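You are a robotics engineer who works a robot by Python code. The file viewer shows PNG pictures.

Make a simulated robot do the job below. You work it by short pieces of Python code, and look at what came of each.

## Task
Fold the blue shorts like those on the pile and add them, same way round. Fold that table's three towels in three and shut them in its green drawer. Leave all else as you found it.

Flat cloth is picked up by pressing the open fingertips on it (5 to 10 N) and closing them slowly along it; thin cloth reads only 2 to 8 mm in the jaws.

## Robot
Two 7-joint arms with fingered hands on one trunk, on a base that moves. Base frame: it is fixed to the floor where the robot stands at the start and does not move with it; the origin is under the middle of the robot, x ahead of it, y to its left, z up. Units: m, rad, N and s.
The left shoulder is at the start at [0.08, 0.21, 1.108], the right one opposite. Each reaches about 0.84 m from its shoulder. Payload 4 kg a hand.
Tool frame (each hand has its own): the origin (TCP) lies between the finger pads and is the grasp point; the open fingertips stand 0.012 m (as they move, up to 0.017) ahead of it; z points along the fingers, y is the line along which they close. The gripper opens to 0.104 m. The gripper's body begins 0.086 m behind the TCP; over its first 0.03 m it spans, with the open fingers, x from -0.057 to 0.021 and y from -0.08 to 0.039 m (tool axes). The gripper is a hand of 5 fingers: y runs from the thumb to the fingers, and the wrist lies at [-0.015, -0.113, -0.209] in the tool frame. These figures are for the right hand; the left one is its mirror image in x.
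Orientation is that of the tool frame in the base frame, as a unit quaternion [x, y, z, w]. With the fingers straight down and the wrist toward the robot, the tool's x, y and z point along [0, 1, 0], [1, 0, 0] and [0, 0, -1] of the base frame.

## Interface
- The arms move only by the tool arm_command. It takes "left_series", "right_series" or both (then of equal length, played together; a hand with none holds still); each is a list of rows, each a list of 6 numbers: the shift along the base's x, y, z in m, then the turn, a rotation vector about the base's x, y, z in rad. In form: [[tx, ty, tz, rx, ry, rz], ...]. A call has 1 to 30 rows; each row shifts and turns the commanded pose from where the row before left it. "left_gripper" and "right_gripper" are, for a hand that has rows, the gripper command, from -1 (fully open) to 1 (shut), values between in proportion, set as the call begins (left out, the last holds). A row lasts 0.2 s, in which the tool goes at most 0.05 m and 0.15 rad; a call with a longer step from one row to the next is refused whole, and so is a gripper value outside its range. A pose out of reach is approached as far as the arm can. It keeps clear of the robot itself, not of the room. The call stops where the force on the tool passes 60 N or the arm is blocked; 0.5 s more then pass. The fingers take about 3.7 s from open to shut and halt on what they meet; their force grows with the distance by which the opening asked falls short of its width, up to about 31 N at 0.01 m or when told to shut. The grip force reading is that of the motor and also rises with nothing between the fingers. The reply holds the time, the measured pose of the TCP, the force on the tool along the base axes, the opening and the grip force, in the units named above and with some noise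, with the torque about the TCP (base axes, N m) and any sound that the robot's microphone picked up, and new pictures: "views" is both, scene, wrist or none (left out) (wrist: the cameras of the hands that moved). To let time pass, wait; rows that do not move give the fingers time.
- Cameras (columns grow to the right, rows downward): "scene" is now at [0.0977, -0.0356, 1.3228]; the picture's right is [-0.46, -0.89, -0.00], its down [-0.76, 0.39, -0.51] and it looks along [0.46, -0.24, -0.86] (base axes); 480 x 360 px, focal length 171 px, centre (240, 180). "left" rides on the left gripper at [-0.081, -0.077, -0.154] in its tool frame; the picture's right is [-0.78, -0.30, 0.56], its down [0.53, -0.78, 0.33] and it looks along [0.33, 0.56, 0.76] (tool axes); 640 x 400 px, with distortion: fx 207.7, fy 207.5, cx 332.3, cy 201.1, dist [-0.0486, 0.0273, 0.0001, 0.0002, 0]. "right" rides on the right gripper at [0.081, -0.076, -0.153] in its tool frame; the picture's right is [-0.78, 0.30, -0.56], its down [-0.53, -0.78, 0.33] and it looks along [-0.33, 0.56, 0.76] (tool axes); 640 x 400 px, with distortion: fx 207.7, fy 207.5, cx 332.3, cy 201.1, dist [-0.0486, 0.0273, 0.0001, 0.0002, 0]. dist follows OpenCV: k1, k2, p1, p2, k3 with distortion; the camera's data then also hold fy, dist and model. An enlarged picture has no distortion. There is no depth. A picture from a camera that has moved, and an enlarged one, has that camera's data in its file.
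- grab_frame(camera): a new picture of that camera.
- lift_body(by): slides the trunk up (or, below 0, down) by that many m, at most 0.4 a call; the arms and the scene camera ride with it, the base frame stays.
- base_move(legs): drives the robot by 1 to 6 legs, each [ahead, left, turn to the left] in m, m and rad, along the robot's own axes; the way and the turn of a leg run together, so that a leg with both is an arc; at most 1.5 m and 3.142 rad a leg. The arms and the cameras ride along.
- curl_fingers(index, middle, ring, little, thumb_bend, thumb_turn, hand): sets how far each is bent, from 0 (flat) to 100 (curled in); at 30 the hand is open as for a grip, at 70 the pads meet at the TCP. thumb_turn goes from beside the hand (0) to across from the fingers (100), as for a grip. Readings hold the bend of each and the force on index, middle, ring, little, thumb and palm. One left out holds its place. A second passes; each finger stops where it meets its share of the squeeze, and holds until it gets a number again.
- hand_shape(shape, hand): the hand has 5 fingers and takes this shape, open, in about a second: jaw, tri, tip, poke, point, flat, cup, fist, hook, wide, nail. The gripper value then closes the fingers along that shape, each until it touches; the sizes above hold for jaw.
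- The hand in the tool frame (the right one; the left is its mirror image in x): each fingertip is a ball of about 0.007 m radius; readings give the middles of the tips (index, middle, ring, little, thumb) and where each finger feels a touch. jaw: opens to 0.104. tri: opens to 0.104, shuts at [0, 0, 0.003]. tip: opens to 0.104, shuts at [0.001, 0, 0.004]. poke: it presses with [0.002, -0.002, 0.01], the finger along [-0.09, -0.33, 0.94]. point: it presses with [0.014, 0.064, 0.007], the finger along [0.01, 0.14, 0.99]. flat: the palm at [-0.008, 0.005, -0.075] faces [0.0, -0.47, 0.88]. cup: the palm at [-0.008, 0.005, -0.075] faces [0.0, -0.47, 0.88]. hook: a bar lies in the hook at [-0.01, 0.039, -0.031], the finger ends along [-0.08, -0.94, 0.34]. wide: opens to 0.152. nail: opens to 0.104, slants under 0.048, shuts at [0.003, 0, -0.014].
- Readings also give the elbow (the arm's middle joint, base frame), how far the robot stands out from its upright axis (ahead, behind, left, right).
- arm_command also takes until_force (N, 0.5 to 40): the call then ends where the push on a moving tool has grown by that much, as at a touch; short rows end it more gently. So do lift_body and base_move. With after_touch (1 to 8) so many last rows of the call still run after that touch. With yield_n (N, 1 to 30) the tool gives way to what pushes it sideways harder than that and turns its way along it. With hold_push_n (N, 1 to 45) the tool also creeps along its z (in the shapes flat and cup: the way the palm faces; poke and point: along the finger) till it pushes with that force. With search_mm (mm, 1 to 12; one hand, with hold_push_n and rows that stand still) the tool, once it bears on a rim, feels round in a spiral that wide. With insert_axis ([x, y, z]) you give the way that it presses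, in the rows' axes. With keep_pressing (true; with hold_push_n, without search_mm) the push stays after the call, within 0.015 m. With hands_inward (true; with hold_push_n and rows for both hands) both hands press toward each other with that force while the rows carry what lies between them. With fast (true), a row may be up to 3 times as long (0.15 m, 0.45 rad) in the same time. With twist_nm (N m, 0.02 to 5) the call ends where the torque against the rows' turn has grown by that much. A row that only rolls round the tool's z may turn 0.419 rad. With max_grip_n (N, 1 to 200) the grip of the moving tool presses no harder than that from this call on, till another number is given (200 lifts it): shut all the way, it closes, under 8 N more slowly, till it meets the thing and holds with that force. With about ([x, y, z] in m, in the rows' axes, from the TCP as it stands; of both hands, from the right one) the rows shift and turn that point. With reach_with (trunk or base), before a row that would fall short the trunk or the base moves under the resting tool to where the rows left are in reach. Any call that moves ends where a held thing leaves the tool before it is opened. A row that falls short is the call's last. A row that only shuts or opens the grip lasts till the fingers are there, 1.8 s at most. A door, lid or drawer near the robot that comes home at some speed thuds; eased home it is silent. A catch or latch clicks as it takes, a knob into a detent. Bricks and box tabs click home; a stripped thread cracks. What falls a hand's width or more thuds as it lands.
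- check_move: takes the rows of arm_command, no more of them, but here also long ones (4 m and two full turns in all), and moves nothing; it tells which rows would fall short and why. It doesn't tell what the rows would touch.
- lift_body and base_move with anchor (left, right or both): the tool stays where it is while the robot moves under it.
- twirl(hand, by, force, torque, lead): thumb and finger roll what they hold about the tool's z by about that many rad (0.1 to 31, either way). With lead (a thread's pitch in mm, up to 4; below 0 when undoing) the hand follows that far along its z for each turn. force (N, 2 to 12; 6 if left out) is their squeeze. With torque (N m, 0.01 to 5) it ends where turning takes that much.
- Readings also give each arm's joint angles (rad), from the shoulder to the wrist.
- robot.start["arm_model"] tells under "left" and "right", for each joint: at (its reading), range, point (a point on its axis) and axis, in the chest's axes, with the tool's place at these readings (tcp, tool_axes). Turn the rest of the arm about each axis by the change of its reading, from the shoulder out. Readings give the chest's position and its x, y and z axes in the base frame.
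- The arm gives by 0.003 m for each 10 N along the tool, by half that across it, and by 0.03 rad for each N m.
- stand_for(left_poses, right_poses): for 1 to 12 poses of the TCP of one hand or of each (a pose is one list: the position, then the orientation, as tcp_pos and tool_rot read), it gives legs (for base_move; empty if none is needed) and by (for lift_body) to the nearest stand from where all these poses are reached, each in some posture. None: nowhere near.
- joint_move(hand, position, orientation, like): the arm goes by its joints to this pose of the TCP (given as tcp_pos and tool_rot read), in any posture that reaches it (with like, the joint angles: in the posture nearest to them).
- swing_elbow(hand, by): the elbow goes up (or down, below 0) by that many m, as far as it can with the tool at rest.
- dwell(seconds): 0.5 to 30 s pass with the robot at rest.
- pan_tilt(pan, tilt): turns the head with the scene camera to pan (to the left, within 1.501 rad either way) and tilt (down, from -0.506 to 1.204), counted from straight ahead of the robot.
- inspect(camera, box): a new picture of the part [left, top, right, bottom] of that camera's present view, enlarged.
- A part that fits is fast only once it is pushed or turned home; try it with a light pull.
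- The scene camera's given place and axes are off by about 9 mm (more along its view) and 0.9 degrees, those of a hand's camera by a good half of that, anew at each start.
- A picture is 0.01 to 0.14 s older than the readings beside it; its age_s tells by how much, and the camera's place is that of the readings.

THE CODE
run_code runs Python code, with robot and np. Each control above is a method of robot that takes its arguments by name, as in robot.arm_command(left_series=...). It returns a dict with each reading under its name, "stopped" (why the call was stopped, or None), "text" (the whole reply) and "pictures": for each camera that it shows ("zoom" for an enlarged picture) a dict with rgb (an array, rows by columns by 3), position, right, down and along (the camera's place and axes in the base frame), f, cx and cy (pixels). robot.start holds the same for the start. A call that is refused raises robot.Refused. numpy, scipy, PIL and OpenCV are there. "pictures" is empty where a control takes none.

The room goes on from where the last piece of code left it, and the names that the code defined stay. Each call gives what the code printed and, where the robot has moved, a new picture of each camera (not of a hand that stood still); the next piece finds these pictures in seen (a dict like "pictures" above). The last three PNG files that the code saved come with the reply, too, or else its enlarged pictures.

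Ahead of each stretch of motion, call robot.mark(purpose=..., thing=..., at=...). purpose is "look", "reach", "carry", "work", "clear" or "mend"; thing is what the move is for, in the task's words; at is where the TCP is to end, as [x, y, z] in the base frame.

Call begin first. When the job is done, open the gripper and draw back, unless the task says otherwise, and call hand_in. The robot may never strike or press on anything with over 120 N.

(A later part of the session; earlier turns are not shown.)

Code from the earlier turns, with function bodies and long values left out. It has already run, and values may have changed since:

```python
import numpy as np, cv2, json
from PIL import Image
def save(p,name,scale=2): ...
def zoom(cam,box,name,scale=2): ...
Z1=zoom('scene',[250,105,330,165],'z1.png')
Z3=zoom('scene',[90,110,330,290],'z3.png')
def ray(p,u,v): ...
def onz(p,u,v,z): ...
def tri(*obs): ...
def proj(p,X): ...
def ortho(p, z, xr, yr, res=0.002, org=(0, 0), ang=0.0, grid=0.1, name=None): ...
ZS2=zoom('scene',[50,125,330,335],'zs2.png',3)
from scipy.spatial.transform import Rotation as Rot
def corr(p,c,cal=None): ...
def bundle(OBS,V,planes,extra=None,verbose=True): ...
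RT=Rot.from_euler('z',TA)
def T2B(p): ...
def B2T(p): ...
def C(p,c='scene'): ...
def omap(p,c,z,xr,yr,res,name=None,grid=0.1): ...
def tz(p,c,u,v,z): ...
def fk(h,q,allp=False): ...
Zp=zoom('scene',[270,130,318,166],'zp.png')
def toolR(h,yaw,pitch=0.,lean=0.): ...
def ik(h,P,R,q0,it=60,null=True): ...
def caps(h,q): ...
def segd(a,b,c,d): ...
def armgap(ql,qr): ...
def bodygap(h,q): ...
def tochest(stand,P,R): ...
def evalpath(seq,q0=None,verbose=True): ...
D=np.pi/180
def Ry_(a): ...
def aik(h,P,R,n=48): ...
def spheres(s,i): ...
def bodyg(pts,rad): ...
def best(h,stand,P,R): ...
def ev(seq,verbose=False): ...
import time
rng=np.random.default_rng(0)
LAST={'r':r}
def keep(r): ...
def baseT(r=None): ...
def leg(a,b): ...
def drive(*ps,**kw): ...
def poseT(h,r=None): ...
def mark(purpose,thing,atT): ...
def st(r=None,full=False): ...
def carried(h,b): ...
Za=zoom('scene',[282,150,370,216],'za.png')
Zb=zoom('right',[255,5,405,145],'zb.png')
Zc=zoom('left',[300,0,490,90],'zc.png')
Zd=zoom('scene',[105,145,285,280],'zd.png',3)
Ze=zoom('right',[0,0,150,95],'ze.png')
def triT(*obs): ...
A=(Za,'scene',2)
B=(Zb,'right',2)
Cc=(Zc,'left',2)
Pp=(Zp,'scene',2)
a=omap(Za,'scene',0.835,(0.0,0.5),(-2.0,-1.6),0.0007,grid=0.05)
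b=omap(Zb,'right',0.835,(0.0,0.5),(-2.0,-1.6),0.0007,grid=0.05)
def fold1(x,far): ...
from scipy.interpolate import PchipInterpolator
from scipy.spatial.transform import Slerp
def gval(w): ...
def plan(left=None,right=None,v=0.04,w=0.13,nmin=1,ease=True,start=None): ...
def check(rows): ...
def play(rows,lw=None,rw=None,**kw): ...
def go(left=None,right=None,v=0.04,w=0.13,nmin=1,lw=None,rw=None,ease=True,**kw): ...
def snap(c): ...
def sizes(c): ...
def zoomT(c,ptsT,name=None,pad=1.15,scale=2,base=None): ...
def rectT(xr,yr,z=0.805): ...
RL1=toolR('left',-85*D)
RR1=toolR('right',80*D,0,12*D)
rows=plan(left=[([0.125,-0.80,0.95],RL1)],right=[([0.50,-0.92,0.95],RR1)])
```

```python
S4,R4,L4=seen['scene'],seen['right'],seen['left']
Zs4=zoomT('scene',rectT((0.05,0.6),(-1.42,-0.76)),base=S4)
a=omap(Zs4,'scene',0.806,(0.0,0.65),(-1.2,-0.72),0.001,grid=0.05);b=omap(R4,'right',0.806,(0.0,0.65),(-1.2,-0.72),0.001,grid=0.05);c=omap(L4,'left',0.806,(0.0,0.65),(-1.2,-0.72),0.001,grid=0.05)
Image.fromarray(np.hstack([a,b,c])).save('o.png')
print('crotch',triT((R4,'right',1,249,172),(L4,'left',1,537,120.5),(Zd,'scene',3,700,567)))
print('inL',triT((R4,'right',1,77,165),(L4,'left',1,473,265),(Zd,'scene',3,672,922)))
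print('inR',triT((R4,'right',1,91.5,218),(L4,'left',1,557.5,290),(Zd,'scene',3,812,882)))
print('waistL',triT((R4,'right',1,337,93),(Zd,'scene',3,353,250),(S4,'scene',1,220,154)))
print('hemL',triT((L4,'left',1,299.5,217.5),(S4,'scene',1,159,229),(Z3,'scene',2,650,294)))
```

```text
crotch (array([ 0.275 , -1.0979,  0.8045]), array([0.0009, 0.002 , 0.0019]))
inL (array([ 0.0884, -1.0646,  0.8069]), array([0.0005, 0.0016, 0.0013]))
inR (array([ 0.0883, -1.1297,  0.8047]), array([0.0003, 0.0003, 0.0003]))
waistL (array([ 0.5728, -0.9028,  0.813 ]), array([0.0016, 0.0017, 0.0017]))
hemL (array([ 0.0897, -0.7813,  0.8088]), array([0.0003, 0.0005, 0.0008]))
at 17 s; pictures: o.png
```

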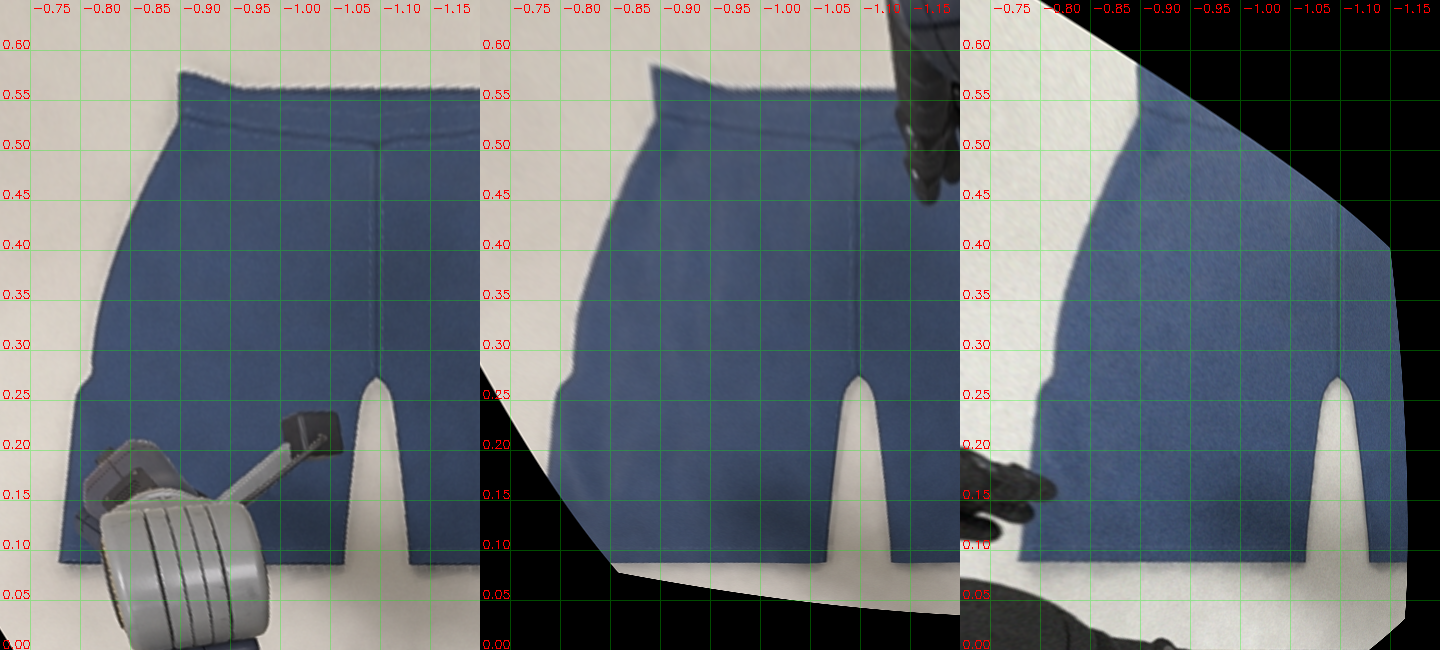

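```python
r=keep(robot.grab_frame(camera='scene')) if False else LAST['r']
st()
b=baseT()
RL1=toolR('left',-88*D);RR1=toolR('right',85*D,0,7*D)
for zc in (1.13,1.16,1.19):
    print(zc);s0=(b[0],b[1],b[2],zc)
    ev([(s0,([0.125,-0.806,0.815],RL1),([0.53,-0.923,0.815],RR1)),(s0,([0.13,-0.95,0.99],RL1),([0.52,-0.97,0.92],RR1))],True)
rows=plan(left=[([0.125,-0.806,0.955],RL1)],right=[([0.50,-0.923,0.955],RR1)])
c=check(rows)
if 'every row is in reach' in c['text']:
    mark('reach','blue shorts, left side seam',[0.125,-0.806,0.955])
    r=play(rows,lw=0.055,rw=0.055)
    r=keep(robot.lift_body(by=-0.09))
    st(full=True)
```

```text
t 17.4 stopped None baseT [-0.2274 -1.1858  0.749 ] chest z 1.2483
  left posT [ 0.0676 -0.9699  0.945 ] z [-0.  0. -1.] y [ 0.73  0.68 -0.  ] F [ 0.2  1.2 -0.5] w 0.1037 gf 0.1 ff [0.0, 0.0, 0.0, 0.1, 0.1, 0.0] elbz 0.958
  right posT [ 0.2674 -1.2506  0.9732] z [-0.  0. -1.] y [ 0.73  0.68 -0.  ] F [0.3 0.8 0.6] w 0.1037 gf 0.0 ff [0.0, 0.0, 0.0, 0.0, 0.0, 0.1] elbz 0.954
1.13
unreachable False True
d0.481 m0.31 ph1.1 ez1.09 bg0.10 [ 0.1  1.5 -1.1  1.2  1.9 -1.7 -1.1] | d0.565 m0.63 ph0.4 ez1.03 bg0.12 [ 0.5  1.3 -0.4  0.6  0.9 -1.4 -1. ] gap 0.196
1.16
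unreachable False True
d0.478 m0.32 ph1.1 ez1.09 bg0.10 [ 0.1  1.4 -1.1  1.2  1.8 -1.7 -1.2] | d0.566 m0.67 ph0.4 ez1.05 bg0.11 [ 0.5  1.3 -0.4  0.6  0.9 -1.3 -1.1] gap 0.196
1.19
unreachable False True
d0.476 m0.33 ph1.0 ez1.10 bg0.09 [ 0.1  1.3 -1.1  1.2  1.7 -1.7 -1.2] | d0.568 m0.73 ph0.4 ez1.07 bg0.11 [ 0.5  1.2 -0.4  0.5  0.9 -1.3 -1.1] gap 0.196
check: 19 rows; every row is in reach
left fingertips at the last pose, as now bent (base frame): [[0.411, -0.906, 0.954], [0.428, -0.909, 0.952], [0.444, -0.913, 0.956], [0.46, -0.912, 0.975], [0.434, -0.791, 0.954]]
right fingertips at the last pose, as now bent (base frame): [[0.784, -0.972, 0.952], [0.801, -0.975, 0.954], [0.817, -0.979, 0.96], [0.828, -0.985, 0.98], [0.759, -1.086, 0.954]]
t 24.1 stopped None baseT [-0.2274 -1.1858  0.749 ] chest z 1.1584
  left posT [ 0.1234 -0.8067  0.8667] z [-0.01 -0.   -1.  ] y [ 0.03 -1.    0.  ] F [-0.4  0.   0.5] w 0.0546 gf 0.0 ff [0.0, 0.0, 0.0, 0.0, 0.1, 0.1] elbz 0.984
     q [-0.035, 1.012, -0.36, 0.853, 0.974, -2.014, -1.737] bend [49.0, 49.0, 49.0, 49.0, 50.0, 100.0] tips [[-0.0064, 0.0338, 0.004], [0.0107, 0.0339, 0.0036], [0.0276, 0.0356, -0.0002], [0.0423, 0.0368, -0.012], [0.0, -0.0351, 0.0027]]
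  right posT [ 0.4985 -0.9226  0.8671] z [ 0.12 -0.01 -0.99] y [0.09 1.   0.  ] F [ 1.4 -0.4  0. ] w 0.0546 gf 0.1 ff [0.0, 0.0, 0.1, 0.0, 0.0, 0.0] elbz 1.035
     q [0.489, 1.196, -0.719, 0.604, 1.094, -1.154, -0.951] bend [49.0, 49.0, 49.0, 49.0, 49.0, 100.0] tips [[0.0058, 0.0348, 0.0035], [-0.0115, 0.0348, 0.004], [-0.027, 0.035, -0.0004], [-0.043, 0.0372, -0.0126], [0.0001, -0.0369, 0.0028]]
at 24 s; pictures: scene, right, left
```

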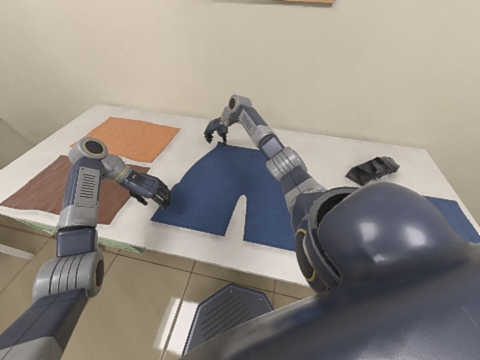

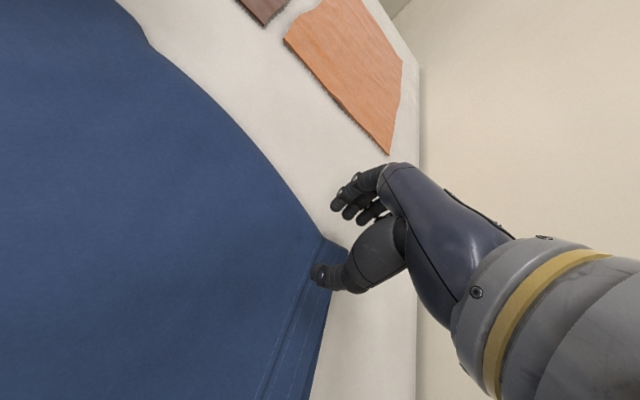

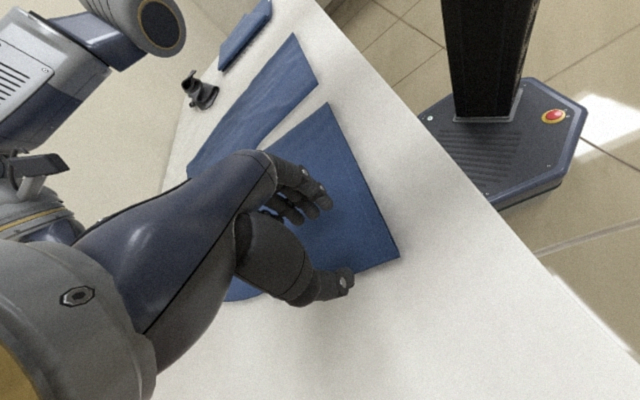

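```python
L5,R5=seen['left'],seen['right']
b=baseT()
def torobot(pT,b=None):
    b=baseT() if b is None else b
    return Rot.from_euler('z',-b[2]).apply(np.array(pT)-np.array([b[0],b[1],0]))
for uv in [(456,117),(509,117),(521,80)]: print('column foot',torobot(tz(L5,'left',*uv,0.22)))
for uv in [(440,0),(538,0)]: print('column top',[torobot(tz(L5,'left',*uv,z)) for z in (0.6,0.7,0.8)])
print('hemL',triT((L4,'left',1,299.5,217.5),(L5,'left',1,400,257.5),(S4,'scene',1,159,229)))
print('waistL band',triT((R4,'right',1,322,92),(R5,'right',1,322,235),(Zd,'scene',3,350,298)))
for ln,X in ((7,0.525),(12,0.525),(12,0.53),(16,0.53)):
    RR1=toolR('right',82*D,0,ln*D)
    s=aik('right',*tochest((b[0],b[1],b[2],1.158),[X,-0.923,0.812],RR1));print(ln,X,s and s['d'])
    c=robot.check_move(**plan(left=[([0.125,-0.806,0.812],RL1)],right=[([X,-0.923,0.812],RR1)]));print(c['text'].split('\n')[0])
```

```text
column foot [-0.1042 -0.0949  0.22  ]
column foot [-0.1007  0.0753  0.22  ]
column foot [-0.2563  0.0718  0.22  ]
column top [array([-0.2   , -0.1331,  0.6   ]), array([-0.0289, -0.0653,  0.7   ]), array([0.1422, 0.0026, 0.8   ])]
column top [array([-0.0803,  0.0848,  0.6   ]), array([0.0618, 0.0998, 0.7   ]), array([0.2039, 0.1148, 0.8   ])]
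hemL (array([ 0.0886, -0.7818,  0.809 ]), array([0.0008, 0.0014, 0.0006]))
waistL band (array([ 0.5265, -0.8998,  0.8097]), array([0.0027, 0.0042, 0.0041]))
7 0.525 None
every row is in reach
12 0.525 0.584704013086681
every row is in reach
12 0.53 0.589056173890521
every row is in reach
16 0.53 0.5781542662808226
every row is in reach
at 24 s; pictures: scene
```

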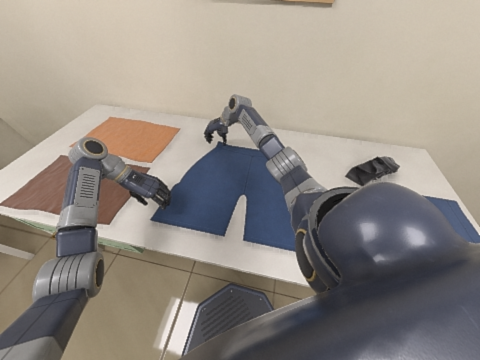

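```python
RR1=toolR('right',82*D,0,12*D)
mark('reach','blue shorts, left side seam',[0.125,-0.808,0.812])
r=go(left=[([0.125,-0.808,0.826],RL1)],right=[([0.527,-0.923,0.826],RR1)],v=0.02)
st()
def still(n,hands=('left','right')): return {h+'_series':[[0.]*6]*n for h in hands}
r=keep(robot.arm_command(**still(7),hold_push_n=7))
st(full=True)
```

```text
t 25.4 stopped None baseT [-0.2274 -1.1859  0.749 ] chest z 1.1585
  left posT [ 0.1247 -0.8082  0.8257] z [ 0.  0. -1.] y [ 0.03 -1.   -0.  ] F [0.3 1.4 1.5] w 0.0546 gf 0.0 ff [0.1, 0.1, 0.0, 0.0, 0.0, 0.1] elbz 0.972
  right posT [ 0.5269 -0.9233  0.8244] z [ 0.2  -0.03 -0.98] y [ 0.14  0.99 -0.01] F [-1.  -0.5  0.5] w 0.0546 gf 0.0 ff [0.0, 0.0, 0.1, 0.0, 0.0, 0.0] elbz 1.031
  >> ["left joints allow a turn about the tool's z of: [1.222, -4.887]", "right joints allow a turn about the tool's z of: [1.92, -0.175]"]
t 27.2 stopped None baseT [-0.2274 -1.1858  0.749 ] chest z 1.1585
  left posT [ 0.1242 -0.8082  0.8152] z [ 0.  0. -1.] y [ 0.03 -1.   -0.  ] F [-0.7  2.1  0.8] w 0.0546 gf 0.1 ff [0.0, 0.1, 0.0, 0.0, 0.1, 0.0] elbz 0.969
     q [-0.037, 0.951, -0.382, 0.789, 0.939, -1.911, -1.827] bend [49.0, 49.0, 49.0, 49.0, 50.0, 100.0] tips [[-0.0064, 0.0338, 0.004], [0.0107, 0.0339, 0.0036], [0.0276, 0.0356, -0.0002], [0.0423, 0.0368, -0.012], [0.0, -0.0351, 0.0027]]
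  right posT [ 0.5294 -0.9232  0.8142] z [ 0.2  -0.03 -0.98] y [ 0.14  0.99 -0.01] F [-0.   0.6  0.8] w 0.0546 gf 0.0 ff [0.0, 0.0, 0.1, 0.1, 0.0, 0.0] elbz 1.032
     q [0.417, 1.189, -0.698, 0.387, 1.077, -0.955, -1.084] bend [49.0, 49.0, 49.0, 49.0, 49.0, 100.0] tips [[0.0058, 0.0348, 0.0035], [-0.0115, 0.0348, 0.004], [-0.027, 0.035, -0.0004], [-0.043, 0.0372, -0.0126], [0.0001, -0.0369, 0.0028]]
  >> ["left joints allow a turn about the tool's z of: [1.222, -4.887]", "right joints allow a turn about the tool's z of: [1.92, -0.175]"]
at 27 s; pictures: scene, right, left
```

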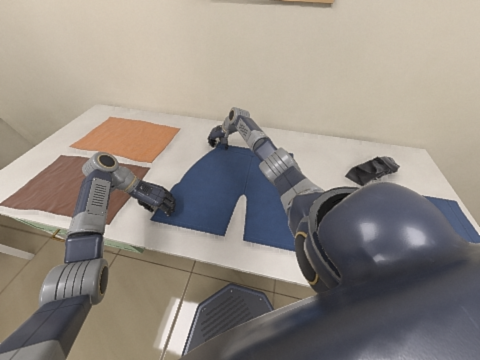

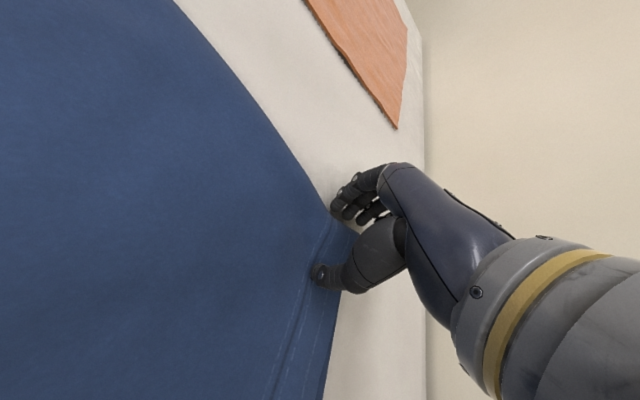

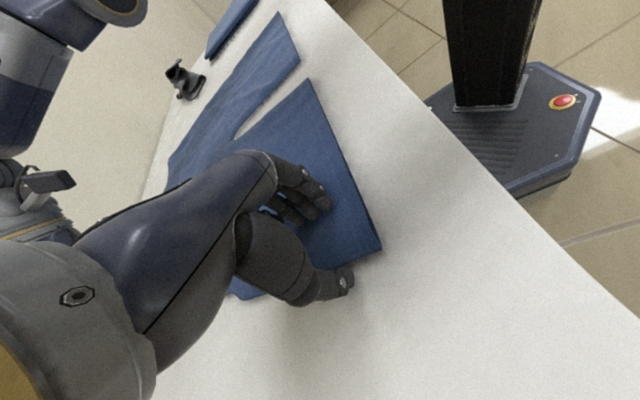

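```python
r=keep(robot.arm_command(**still(9),hold_push_n=7))
st(full=True)
zoom('left',[240,150,420,320],'a.png',1.5);zoom('right',[260,160,440,320],'b.png',1.5);
```

```text
t 29.4 stopped None baseT [-0.2274 -1.1859  0.749 ] chest z 1.1585
  left posT [ 0.1242 -0.8083  0.8124] z [ 0.   -0.01 -1.  ] y [ 0.03 -1.    0.01] F [-0.7  2.5  6.9] w 0.0549 gf 0.1 ff [0.1, 0.0, 0.0, 0.0, 0.0, 0.0] elbz 0.97
     q [-0.038, 0.953, -0.38, 0.77, 0.941, -1.901, -1.841] bend [49.0, 49.0, 49.0, 49.0, 49.0, 100.0] tips [[-0.0058, 0.0347, 0.003], [0.0107, 0.0339, 0.0036], [0.0276, 0.0356, -0.0002], [0.0423, 0.0368, -0.012], [-0.0004, -0.0358, 0.003]]
  right posT [ 0.5296 -0.9231  0.8137] z [ 0.21 -0.03 -0.98] y [0.14 0.99 0.  ] F [-1.2 -0.7  6.5] w 0.0551 gf 0.0 ff [0.9, 0.1, 0.0, 0.0, 0.0, 0.0] elbz 1.033
     q [0.41, 1.192, -0.691, 0.367, 1.084, -0.944, -1.1] bend [49.0, 49.0, 49.0, 49.0, 49.0, 100.0] tips [[0.0059, 0.0342, 0.0038], [-0.0115, 0.0348, 0.004], [-0.027, 0.035, -0.0004], [-0.043, 0.0372, -0.0126], [0.0001, -0.0369, 0.0028]]
  >> ["left joints allow a turn about the tool's z of: [1.222, -4.887]", "right joints allow a turn about the tool's z of: [1.92, -0.175]"]
at 29 s; pictures: scene, a.png, b.png
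```

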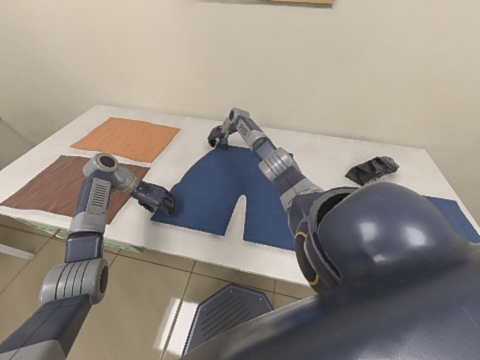

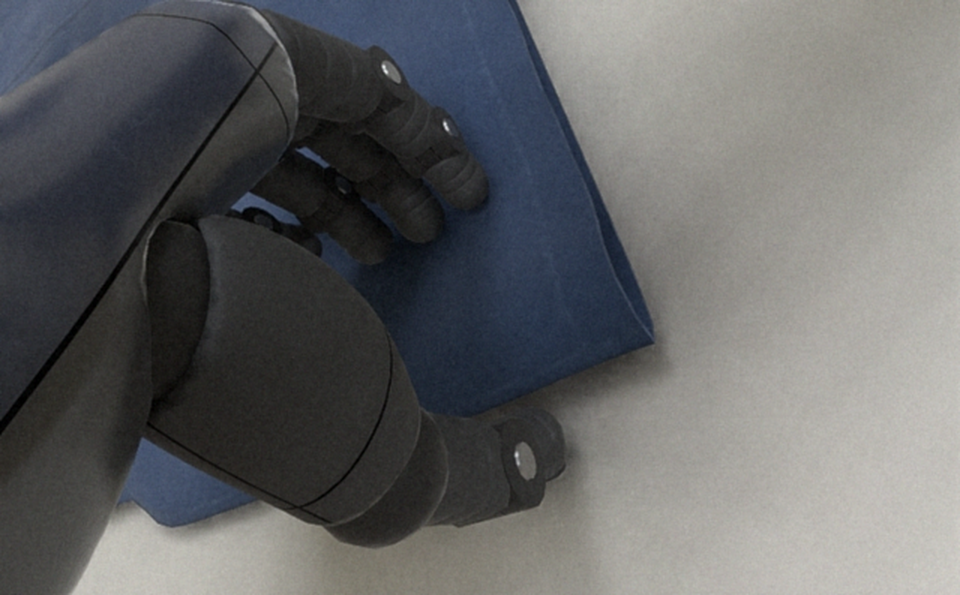

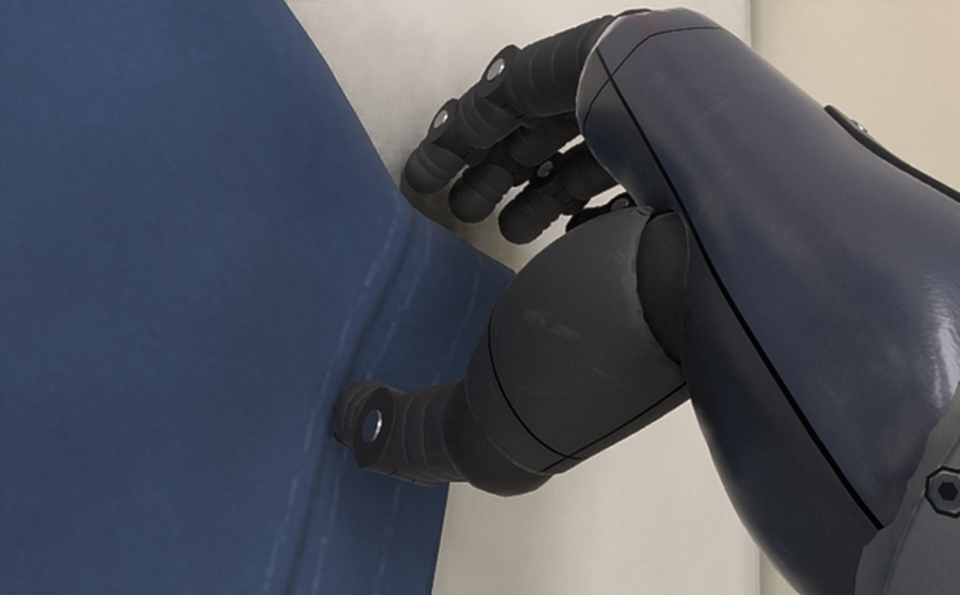

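```python
def rowT(d,rv=(0,0,0)): return [float(x) for x in RT.apply(np.array(d,float))]+[float(x) for x in RT.apply(np.array(rv,float))]
mark('work','blue shorts, pinch the left side seam',[0.125,-0.832,0.812])
rows=[rowT((0,-0.0027,0))]*9+[[0.]*6]*4
r=keep(robot.arm_command(left_series=rows,right_series=rows,left_gripper=1,right_gripper=1,hold_push_n=7))
st(full=True)
zoom('left',[240,150,420,320],'a.png',1.5);zoom('right',[260,160,440,320],'b.png',1.5);
```

```text
t 32.5 stopped None baseT [-0.2274 -1.1859  0.749 ] chest z 1.1585
  left posT [ 0.1255 -0.8335  0.8134] z [ 0.01 -0.   -1.  ] y [ 0.03 -1.    0.  ] F [2.2 0.4 5.6] w 0.0 gf 30.8 ff [0.0, 0.0, 0.0, 0.0, 0.0, 0.1] elbz 0.959
     q [-0.066, 0.906, -0.379, 0.862, 0.942, -1.901, -1.772] bend [69.0, 70.0, 71.0, 72.0, 71.0, 100.0] tips [[-0.0057, 0.0068, 0.0042], [0.0134, 0.006, 0.0042], [0.0283, 0.0005, -0.0004], [0.0429, 0.0021, -0.0128], [-0.0008, -0.0082, 0.0028]]
  right posT [ 0.5288 -0.947   0.8149] z [ 0.21 -0.03 -0.98] y [ 0.14  0.99 -0.  ] F [-2.2  1.3  7.6] w 0.0 gf 31.4 ff [0.0, 0.0, 0.0, 0.0, 0.0, 0.0] elbz 1.019
     q [0.492, 1.14, -0.702, 0.496, 1.058, -0.993, -1.073] bend [68.0, 71.0, 72.0, 72.0, 68.0, 100.0] tips [[0.0053, 0.0052, 0.005], [-0.0124, 0.0019, 0.0054], [-0.027, 0.0002, 0.001], [-0.042, 0.0017, -0.0126], [0.0008, -0.0116, 0.0043]]
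  >> ["left joints allow a turn about the tool's z of: [1.396, -4.887]", "right joints allow a turn about the tool's z of: [2.094, -0.175]"]
at 32 s; pictures: scene, right, left, a.png, b.png
```

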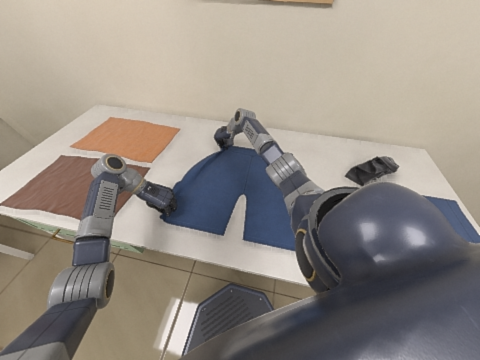

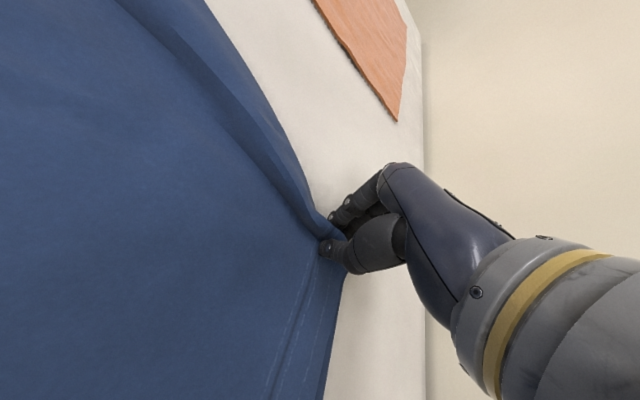

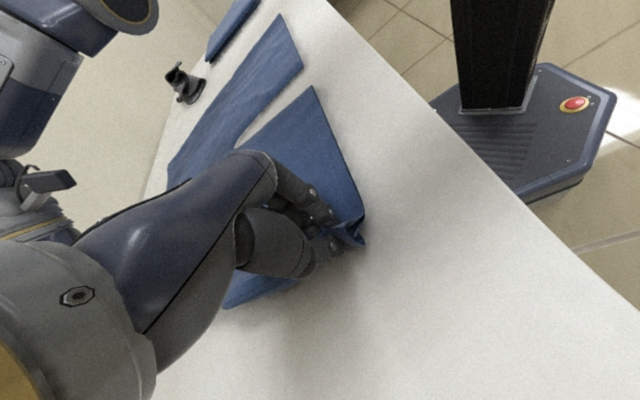

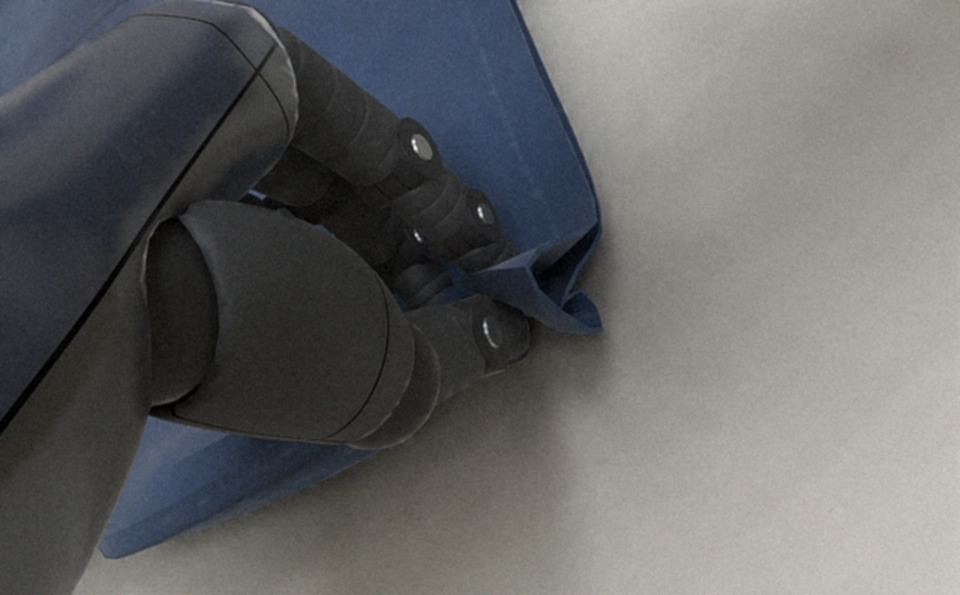

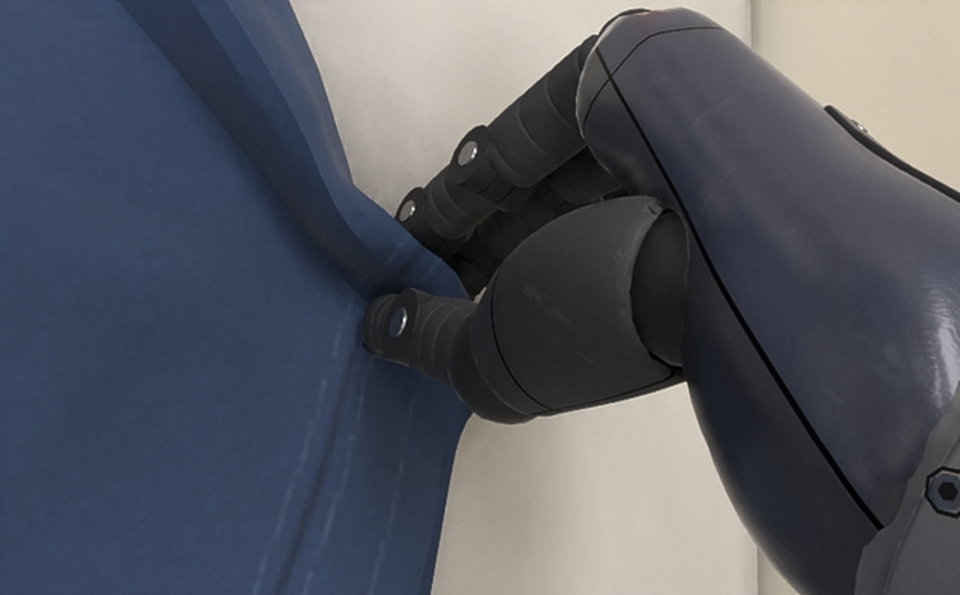

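```python
b=baseT();zc=1.158
def PL(k): return toolR('left',-88*D,-k*D,0)
def PR(k,ln=12): return toolR('right',85*D,k*D,ln*D)
for dY in (0.2,0.24):
  s0=(b[0],b[1],b[2],zc);s1=(b[0],b[1]-dY,b[2],zc);print(dY)
  ev([(s0,([0.13,-0.985,1.0],PL(0)),([0.526,-1.0,0.9],PR(10))),(s1,([0.13,-0.985-dY,1.0],PL(0)),([0.526,-1.0-dY,0.9],PR(10))),
    (s1,([0.127,-1.34,0.835],PL(25)),([0.527,-1.225,0.835],PR(35)))],True)
rows=plan(left=[([0.126,-0.85,0.865],PL(0)),([0.128,-0.91,0.95],PL(0)),([0.131,-0.985,1.0],PL(0))],
          right=[([0.528,-0.955,0.843],PR(0)),([0.527,-0.975,0.878],PR(5)),([0.525,-1.0,0.90],PR(10))],v=0.022)
c=check(rows)
if 'every row is in reach' in c['text']:
    mark('work','blue shorts, fold the left half over the right',[0.131,-0.985,1.0])
    r=play(rows);st()
    zoomT('scene',rectT((0.05,0.6),(-1.42,-0.76))+[[0.13,-0.98,1.0]],'a.png')
```

```text
0.2
d0.470 m0.31 ph1.0 ez1.08 bg0.09 [-0.   1.4 -1.   1.2  1.8 -1.7 -1.1] | d0.536 m0.77 ph0.4 ez1.00 bg0.11 [ 0.7  1.1 -0.5  0.8  1.  -1.2 -1.1] gap 0.195
d0.470 m0.31 ph1.0 ez1.08 bg0.09 [-0.   1.4 -1.   1.2  1.8 -1.7 -1.1] | d0.536 m0.77 ph0.4 ez1.00 bg0.11 [ 0.7  1.1 -0.5  0.8  1.  -1.2 -1.1] gap 0.195
d0.486 m0.31 ph0.7 ez0.98 bg0.03 [-0.6  1.  -0.8  1.1  0.8 -1.7 -0.8] | d0.555 m0.92 ph0.4 ez0.95 bg0.11 [ 0.8  0.9 -0.5  0.7  1.6 -1.1 -1.7] gap 0.053
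0.24
d0.470 m0.31 ph1.0 ez1.08 bg0.09 [-0.   1.4 -1.   1.2  1.8 -1.7 -1.1] | d0.536 m0.77 ph0.4 ez1.00 bg0.11 [ 0.7  1.1 -0.5  0.8  1.  -1.2 -1.1] gap 0.195
d0.470 m0.31 ph1.0 ez1.08 bg0.09 [-0.   1.4 -1.   1.2  1.8 -1.7 -1.1] | d0.536 m0.77 ph0.4 ez1.00 bg0.11 [ 0.7  1.1 -0.5  0.8  1.  -1.2 -1.1] gap 0.195
d0.475 m0.30 ph0.7 ez0.98 bg0.04 [-0.5  1.  -0.9  1.2  0.9 -1.7 -0.9] | d0.560 m0.88 ph0.4 ez0.96 bg0.11 [ 0.7  0.9 -0.5  0.6  1.7 -1.  -1.7] gap 0.075
check: 13 rows; every row is in reach
left fingertips at the last pose, as now bent (base frame): [[0.393, -1.031, 0.993], [0.413, -1.033, 0.993], [0.428, -1.03, 0.997], [0.443, -1.033, 1.01], [0.401, -1.017, 0.994]]
right fingertips at the last pose, as now bent (base frame): [[0.785, -1.104, 0.89], [0.801, -1.112, 0.893], [0.814, -1.119, 0.9], [0.825, -1.123, 0.916], [0.785, -1.122, 0.889]]
t 35.7 stopped None baseT [-0.2274 -1.1858  0.749 ] chest z 1.1593
  left posT [ 0.1298 -0.9845  0.9967] z [-0.    0.01 -1.  ] y [ 0.03 -1.   -0.01] F [-0.6  1.4 -0.5] w 0.0 gf 31.3 ff [0.0, 0.0, 0.0, 0.0, 0.0, 0.0] elbz 1.053
  right posT [ 0.5257 -1.0022  0.8951] z [ 0.22  0.15 -0.97] y [0.08 0.98 0.17] F [ 1.1  1.9 -1. ] w 0.0 gf 30.9 ff [0.0, 0.0, 0.0, 0.0, 0.0, 0.0] elbz 1.001
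  >> ["left joints allow a turn about the tool's z of: [1.396, -3.491]", "right joints allow a turn about the tool's z of: [2.967, -0.524]"]
at 37 s; pictures: scene, right, left, a.png
```

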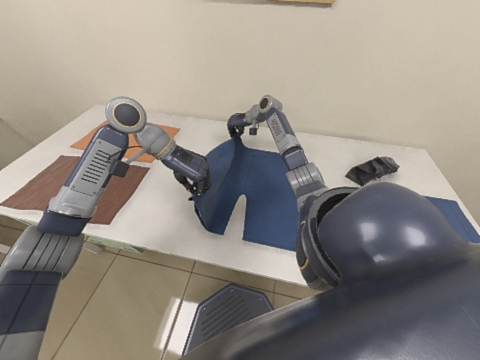

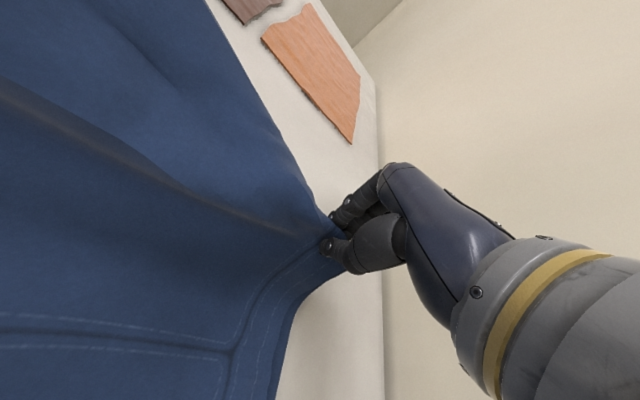

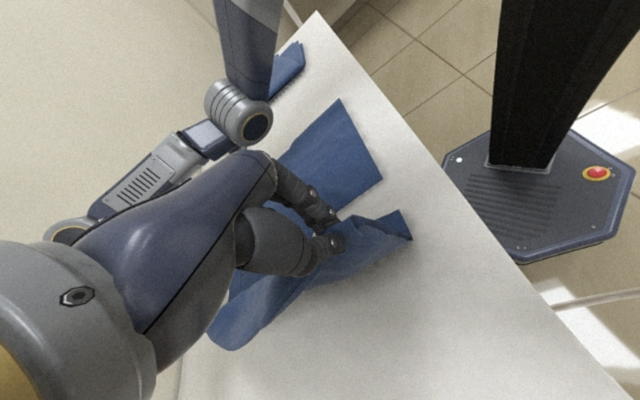

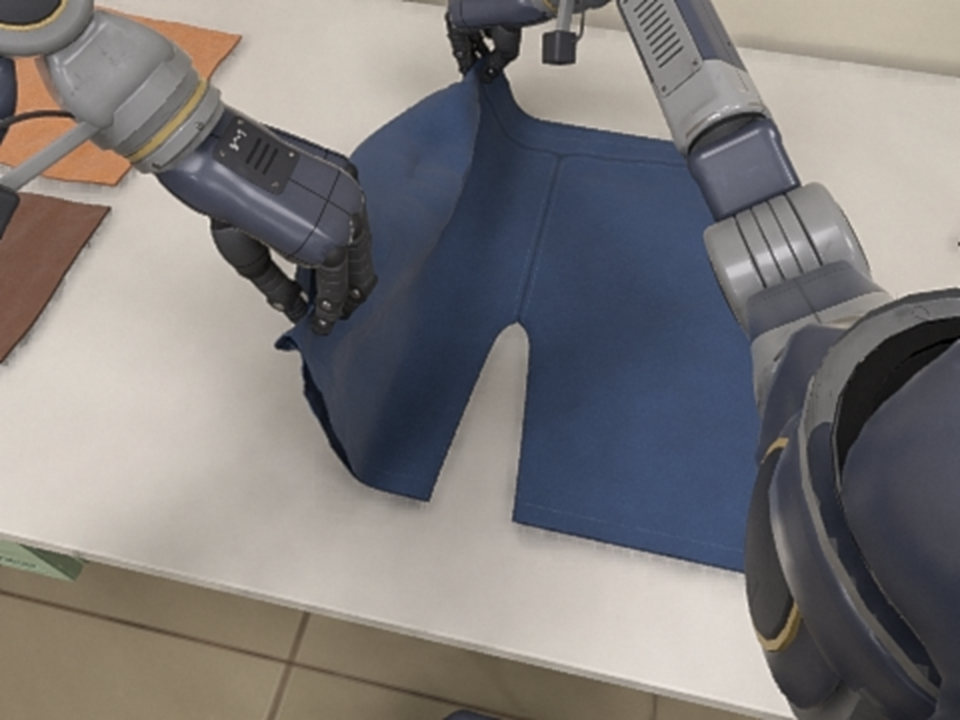

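```python
b=baseT();zc=1.158
s0=(b[0],b[1],b[2],zc)
for yn,yf,dY in ((-1.097,-1.097,0.25),(-1.06,-1.06,0.25)):
  s1=(b[0],b[1]-dY,b[2],zc);print(yn)
  ev([(s0,([0.135,yn,1.055],PL(0)),([0.523,yf,0.935],PR(15))),(s1,([0.135,yn,1.055],PL(0)),([0.523,yf,0.935],PR(15))),
    (s1,([0.13,-1.25,0.99],PL(10)),([0.525,-1.17,0.91],PR(30))),(s1,([0.127,-1.34,0.835],PL(25)),([0.527,-1.225,0.835],PR(35)))],True)
rows=plan(left=[([0.134,-1.04,1.043],PL(0)),([0.136,-1.097,1.056],PL(0))],right=[([0.523,-1.05,0.927],PR(15)),([0.522,-1.097,0.937],PR(20))],v=0.02)
c=check(rows)
```

```text
-1.097
d0.472 m0.30 ph0.9 ez1.10 bg0.07 [-0.3  1.4 -0.9  1.2  1.6 -1.7 -0.8] | d0.511 m0.62 ph0.4 ez0.99 bg0.12 [ 0.9  1.  -0.5  1.   1.2 -1.4 -1.2] gap 0.126
d0.531 m0.30 ph1.7 ez1.22 bg0.10 [ 0.2  1.8 -1.6  0.8  2.4 -1.7 -1.5] | d0.581 m0.65 ph0.4 ez1.06 bg0.11 [ 0.3  1.3 -0.4  0.4  1.1 -1.  -1.1] gap 0.209
d0.463 m0.33 ph1.1 ez1.10 bg0.09 [-0.1  1.4 -1.1  1.3  1.7 -1.7 -1. ] | d0.547 m0.99 ph0.4 ez0.98 bg0.11 [ 0.6  1.  -0.5  0.7  1.4 -1.  -1.3] gap 0.161
d0.473 m0.30 ph0.7 ez0.98 bg0.04 [-0.5  1.  -0.9  1.2  0.9 -1.7 -0.9] | d0.562 m0.86 ph0.4 ez0.96 bg0.11 [ 0.7  0.9 -0.5  0.6  1.7 -1.  -1.7] gap 0.080
-1.06
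d0.473 m0.32 ph1.0 ez1.11 bg0.08 [-0.2  1.5 -1.   1.2  1.8 -1.7 -0.9] | d0.514 m0.67 ph0.4 ez0.99 bg0.12 [ 0.8  1.  -0.5  1.   1.2 -1.3 -1.2] gap 0.151
unreachable False True
d0.463 m0.33 ph1.1 ez1.10 bg0.09 [-0.1  1.4 -1.1  1.3  1.7 -1.7 -1. ] | d0.547 m0.99 ph0.4 ez0.98 bg0.11 [ 0.6  1.  -0.5  0.7  1.4 -1.  -1.3] gap 0.161
d0.473 m0.30 ph0.7 ez0.98 bg0.04 [-0.5  1.  -0.9  1.2  0.9 -1.7 -0.9] | d0.562 m0.86 ph0.4 ez0.96 bg0.11 [ 0.7  0.9 -0.5  0.6  1.7 -1.  -1.7] gap 0.080
check: 8 rows; every row is in reach
left fingertips at the last pose, as now bent (base frame): [[0.379, -1.143, 1.051], [0.392, -1.145, 1.051], [0.415, -1.142, 1.055], [0.43, -1.145, 1.069], [0.385, -1.13, 1.053]]
right fingertips at the last pose, as now bent (base frame): [[0.765, -1.196, 0.933], [0.781, -1.205, 0.934], [0.793, -1.213, 0.941], [0.804, -1.22, 0.958], [0.765, -1.213, 0.93]]
at 37 s; pictures: scene
```

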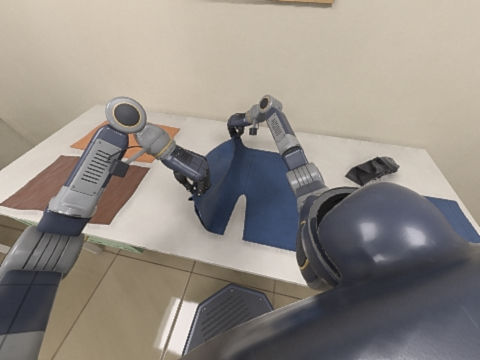

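```python
rows=plan(left=[([0.134,-1.04,1.043],PL(0)),([0.136,-1.097,1.056],PL(0)),([0.135,-1.14,1.05],PL(3))],right=[([0.523,-1.05,0.927],PR(15)),([0.522,-1.097,0.937],PR(20)),([0.522,-1.12,0.935],PR(23))],v=0.02)
c=check(rows)
if 'every row is in reach' in c['text']:
    mark('work','blue shorts, fold the left half over the right',[0.135,-1.14,1.05])
    r=play(rows);b=baseT()
    r=drive((b[0]+0.01,b[1]-0.23,b[2]-3*D),anchor='both');st(full=True)
    zoomT('scene',rectT((0.05,0.6),(-1.42,-0.9))+[[0.13,-1.1,1.06]],'a.png')
```

```text
check: 10 rows; every row is in reach
left fingertips at the last pose, as now bent (base frame): [[0.371, -1.185, 1.045], [0.384, -1.187, 1.045], [0.406, -1.184, 1.049], [0.421, -1.188, 1.063], [0.377, -1.172, 1.047]]
right fingertips at the last pose, as now bent (base frame): [[0.761, -1.219, 0.931], [0.777, -1.227, 0.933], [0.789, -1.235, 0.939], [0.799, -1.243, 0.956], [0.761, -1.235, 0.928]]
legs [[-0.145 -0.179 -0.052]] -> [-0.2189 -1.4173  0.688 ] stopped None
t 45.2 stopped None baseT [-0.2189 -1.4173  0.688 ] chest z 1.1588
  left posT [ 0.1339 -1.1433  1.0495] z [-0.    0.05 -1.  ] y [ 0.03 -1.   -0.05] F [ 0.2  1.4 -0.1] w 0.0 gf 31.0 ff [0.1, 0.0, 0.1, 0.0, 0.1, 0.0] elbz 1.087
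     q [0.087, 1.377, -0.796, 1.189, 1.658, -1.962, -1.07] bend [68.0, 69.0, 71.0, 72.0, 71.0, 100.0] tips [[-0.0073, 0.0068, 0.0049], [0.0052, 0.0065, 0.0047], [0.0282, -0.0001, 0.0016], [0.0429, 0.0021, -0.0128], [-0.0024, -0.007, 0.0034]]
  right posT [ 0.5205 -1.1242  0.9346] z [ 0.24  0.36 -0.9 ] y [0.08 0.92 0.39] F [-0.5 -1.6 -0.3] w 0.0 gf 31.0 ff [0.0, 0.1, 0.0, 0.0, 0.0, 0.0] elbz 1.011
     q [0.469, 1.114, -0.555, 0.737, 1.258, -0.96, -1.101] bend [68.0, 70.0, 71.0, 72.0, 68.0, 100.0] tips [[0.0053, 0.0052, 0.005], [-0.0118, 0.0025, 0.0061], [-0.027, 0.0002, 0.001], [-0.042, 0.0017, -0.0126], [0.001, -0.012, 0.0031]]
at 46 s; pictures: scene, right, left, a.png
```

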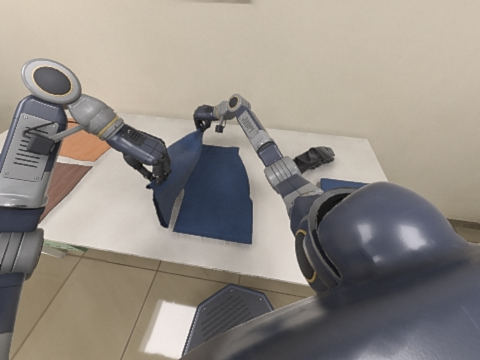

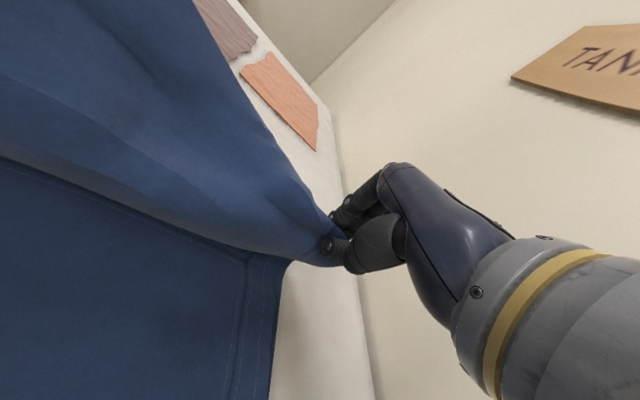

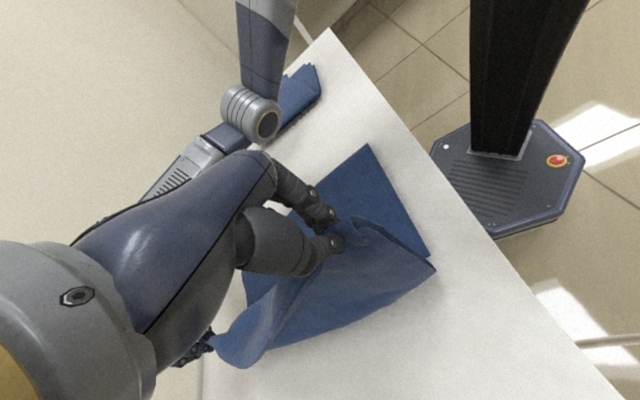

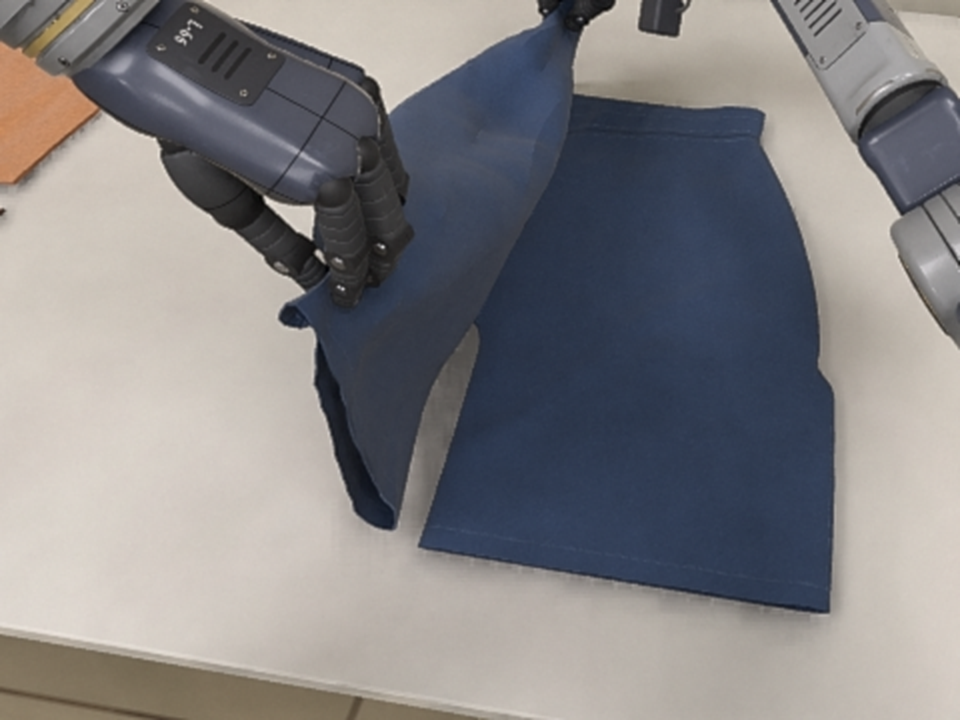

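```python
rows=plan(left=[([0.133,-1.21,1.03],PL(10)),([0.13,-1.28,0.97],PL(18)),([0.127,-1.335,0.875],PL(25))],
          right=[([0.523,-1.165,0.922],PR(30)),([0.525,-1.2,0.895],PR(38)),([0.527,-1.225,0.855],PR(45))],v=0.022)
c=check(rows)
if 'every row is in reach' in c['text']:
    mark('work','blue shorts, lay the left half on the right',[0.127,-1.335,0.875])
    r=play(rows);st()
    z=zoomT('scene',rectT((0.05,0.6),(-1.44,-1.05)),'a.png')
    omap(z,'scene',0.815,(0.0,0.65),(-1.5,-1.0),0.001,'o.png',grid=0.05)
```

```text
check: 14 rows; every row is in reach
left fingertips at the last pose, as now bent (base frame): [[0.329, -1.373, 0.868], [0.342, -1.375, 0.868], [0.364, -1.374, 0.874], [0.378, -1.383, 0.886], [0.334, -1.362, 0.875]]
right fingertips at the last pose, as now bent (base frame): [[0.747, -1.323, 0.855], [0.763, -1.331, 0.854], [0.775, -1.342, 0.859], [0.783, -1.355, 0.872], [0.748, -1.337, 0.845]]
t 49.4 stopped None baseT [-0.2189 -1.4172  0.688 ] chest z 1.1588
  left posT [ 0.1264 -1.3352  0.8749] z [-0.01  0.42 -0.91] y [ 0.04 -0.91 -0.42] F [0.1 3.4 2.1] w 0.0 gf 31.4 ff [0.0, 0.1, 0.0, 0.0, 0.0, 0.1] elbz 1.071
  right posT [ 0.5264 -1.2256  0.8549] z [ 0.27  0.67 -0.69] y [0.06 0.71 0.71] F [-0.3  1.  -0.5] w 0.0 gf 30.8 ff [0.0, 0.0, 0.1, 0.0, 0.1, 0.1] elbz 0.94
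  >> ["left joints allow a turn about the tool's z of: [1.222, -1.92]", "right joints allow a turn about the tool's z of: [0.873, -0.524]"]
at 50 s; pictures: scene, right, left, a.png, o.png
```

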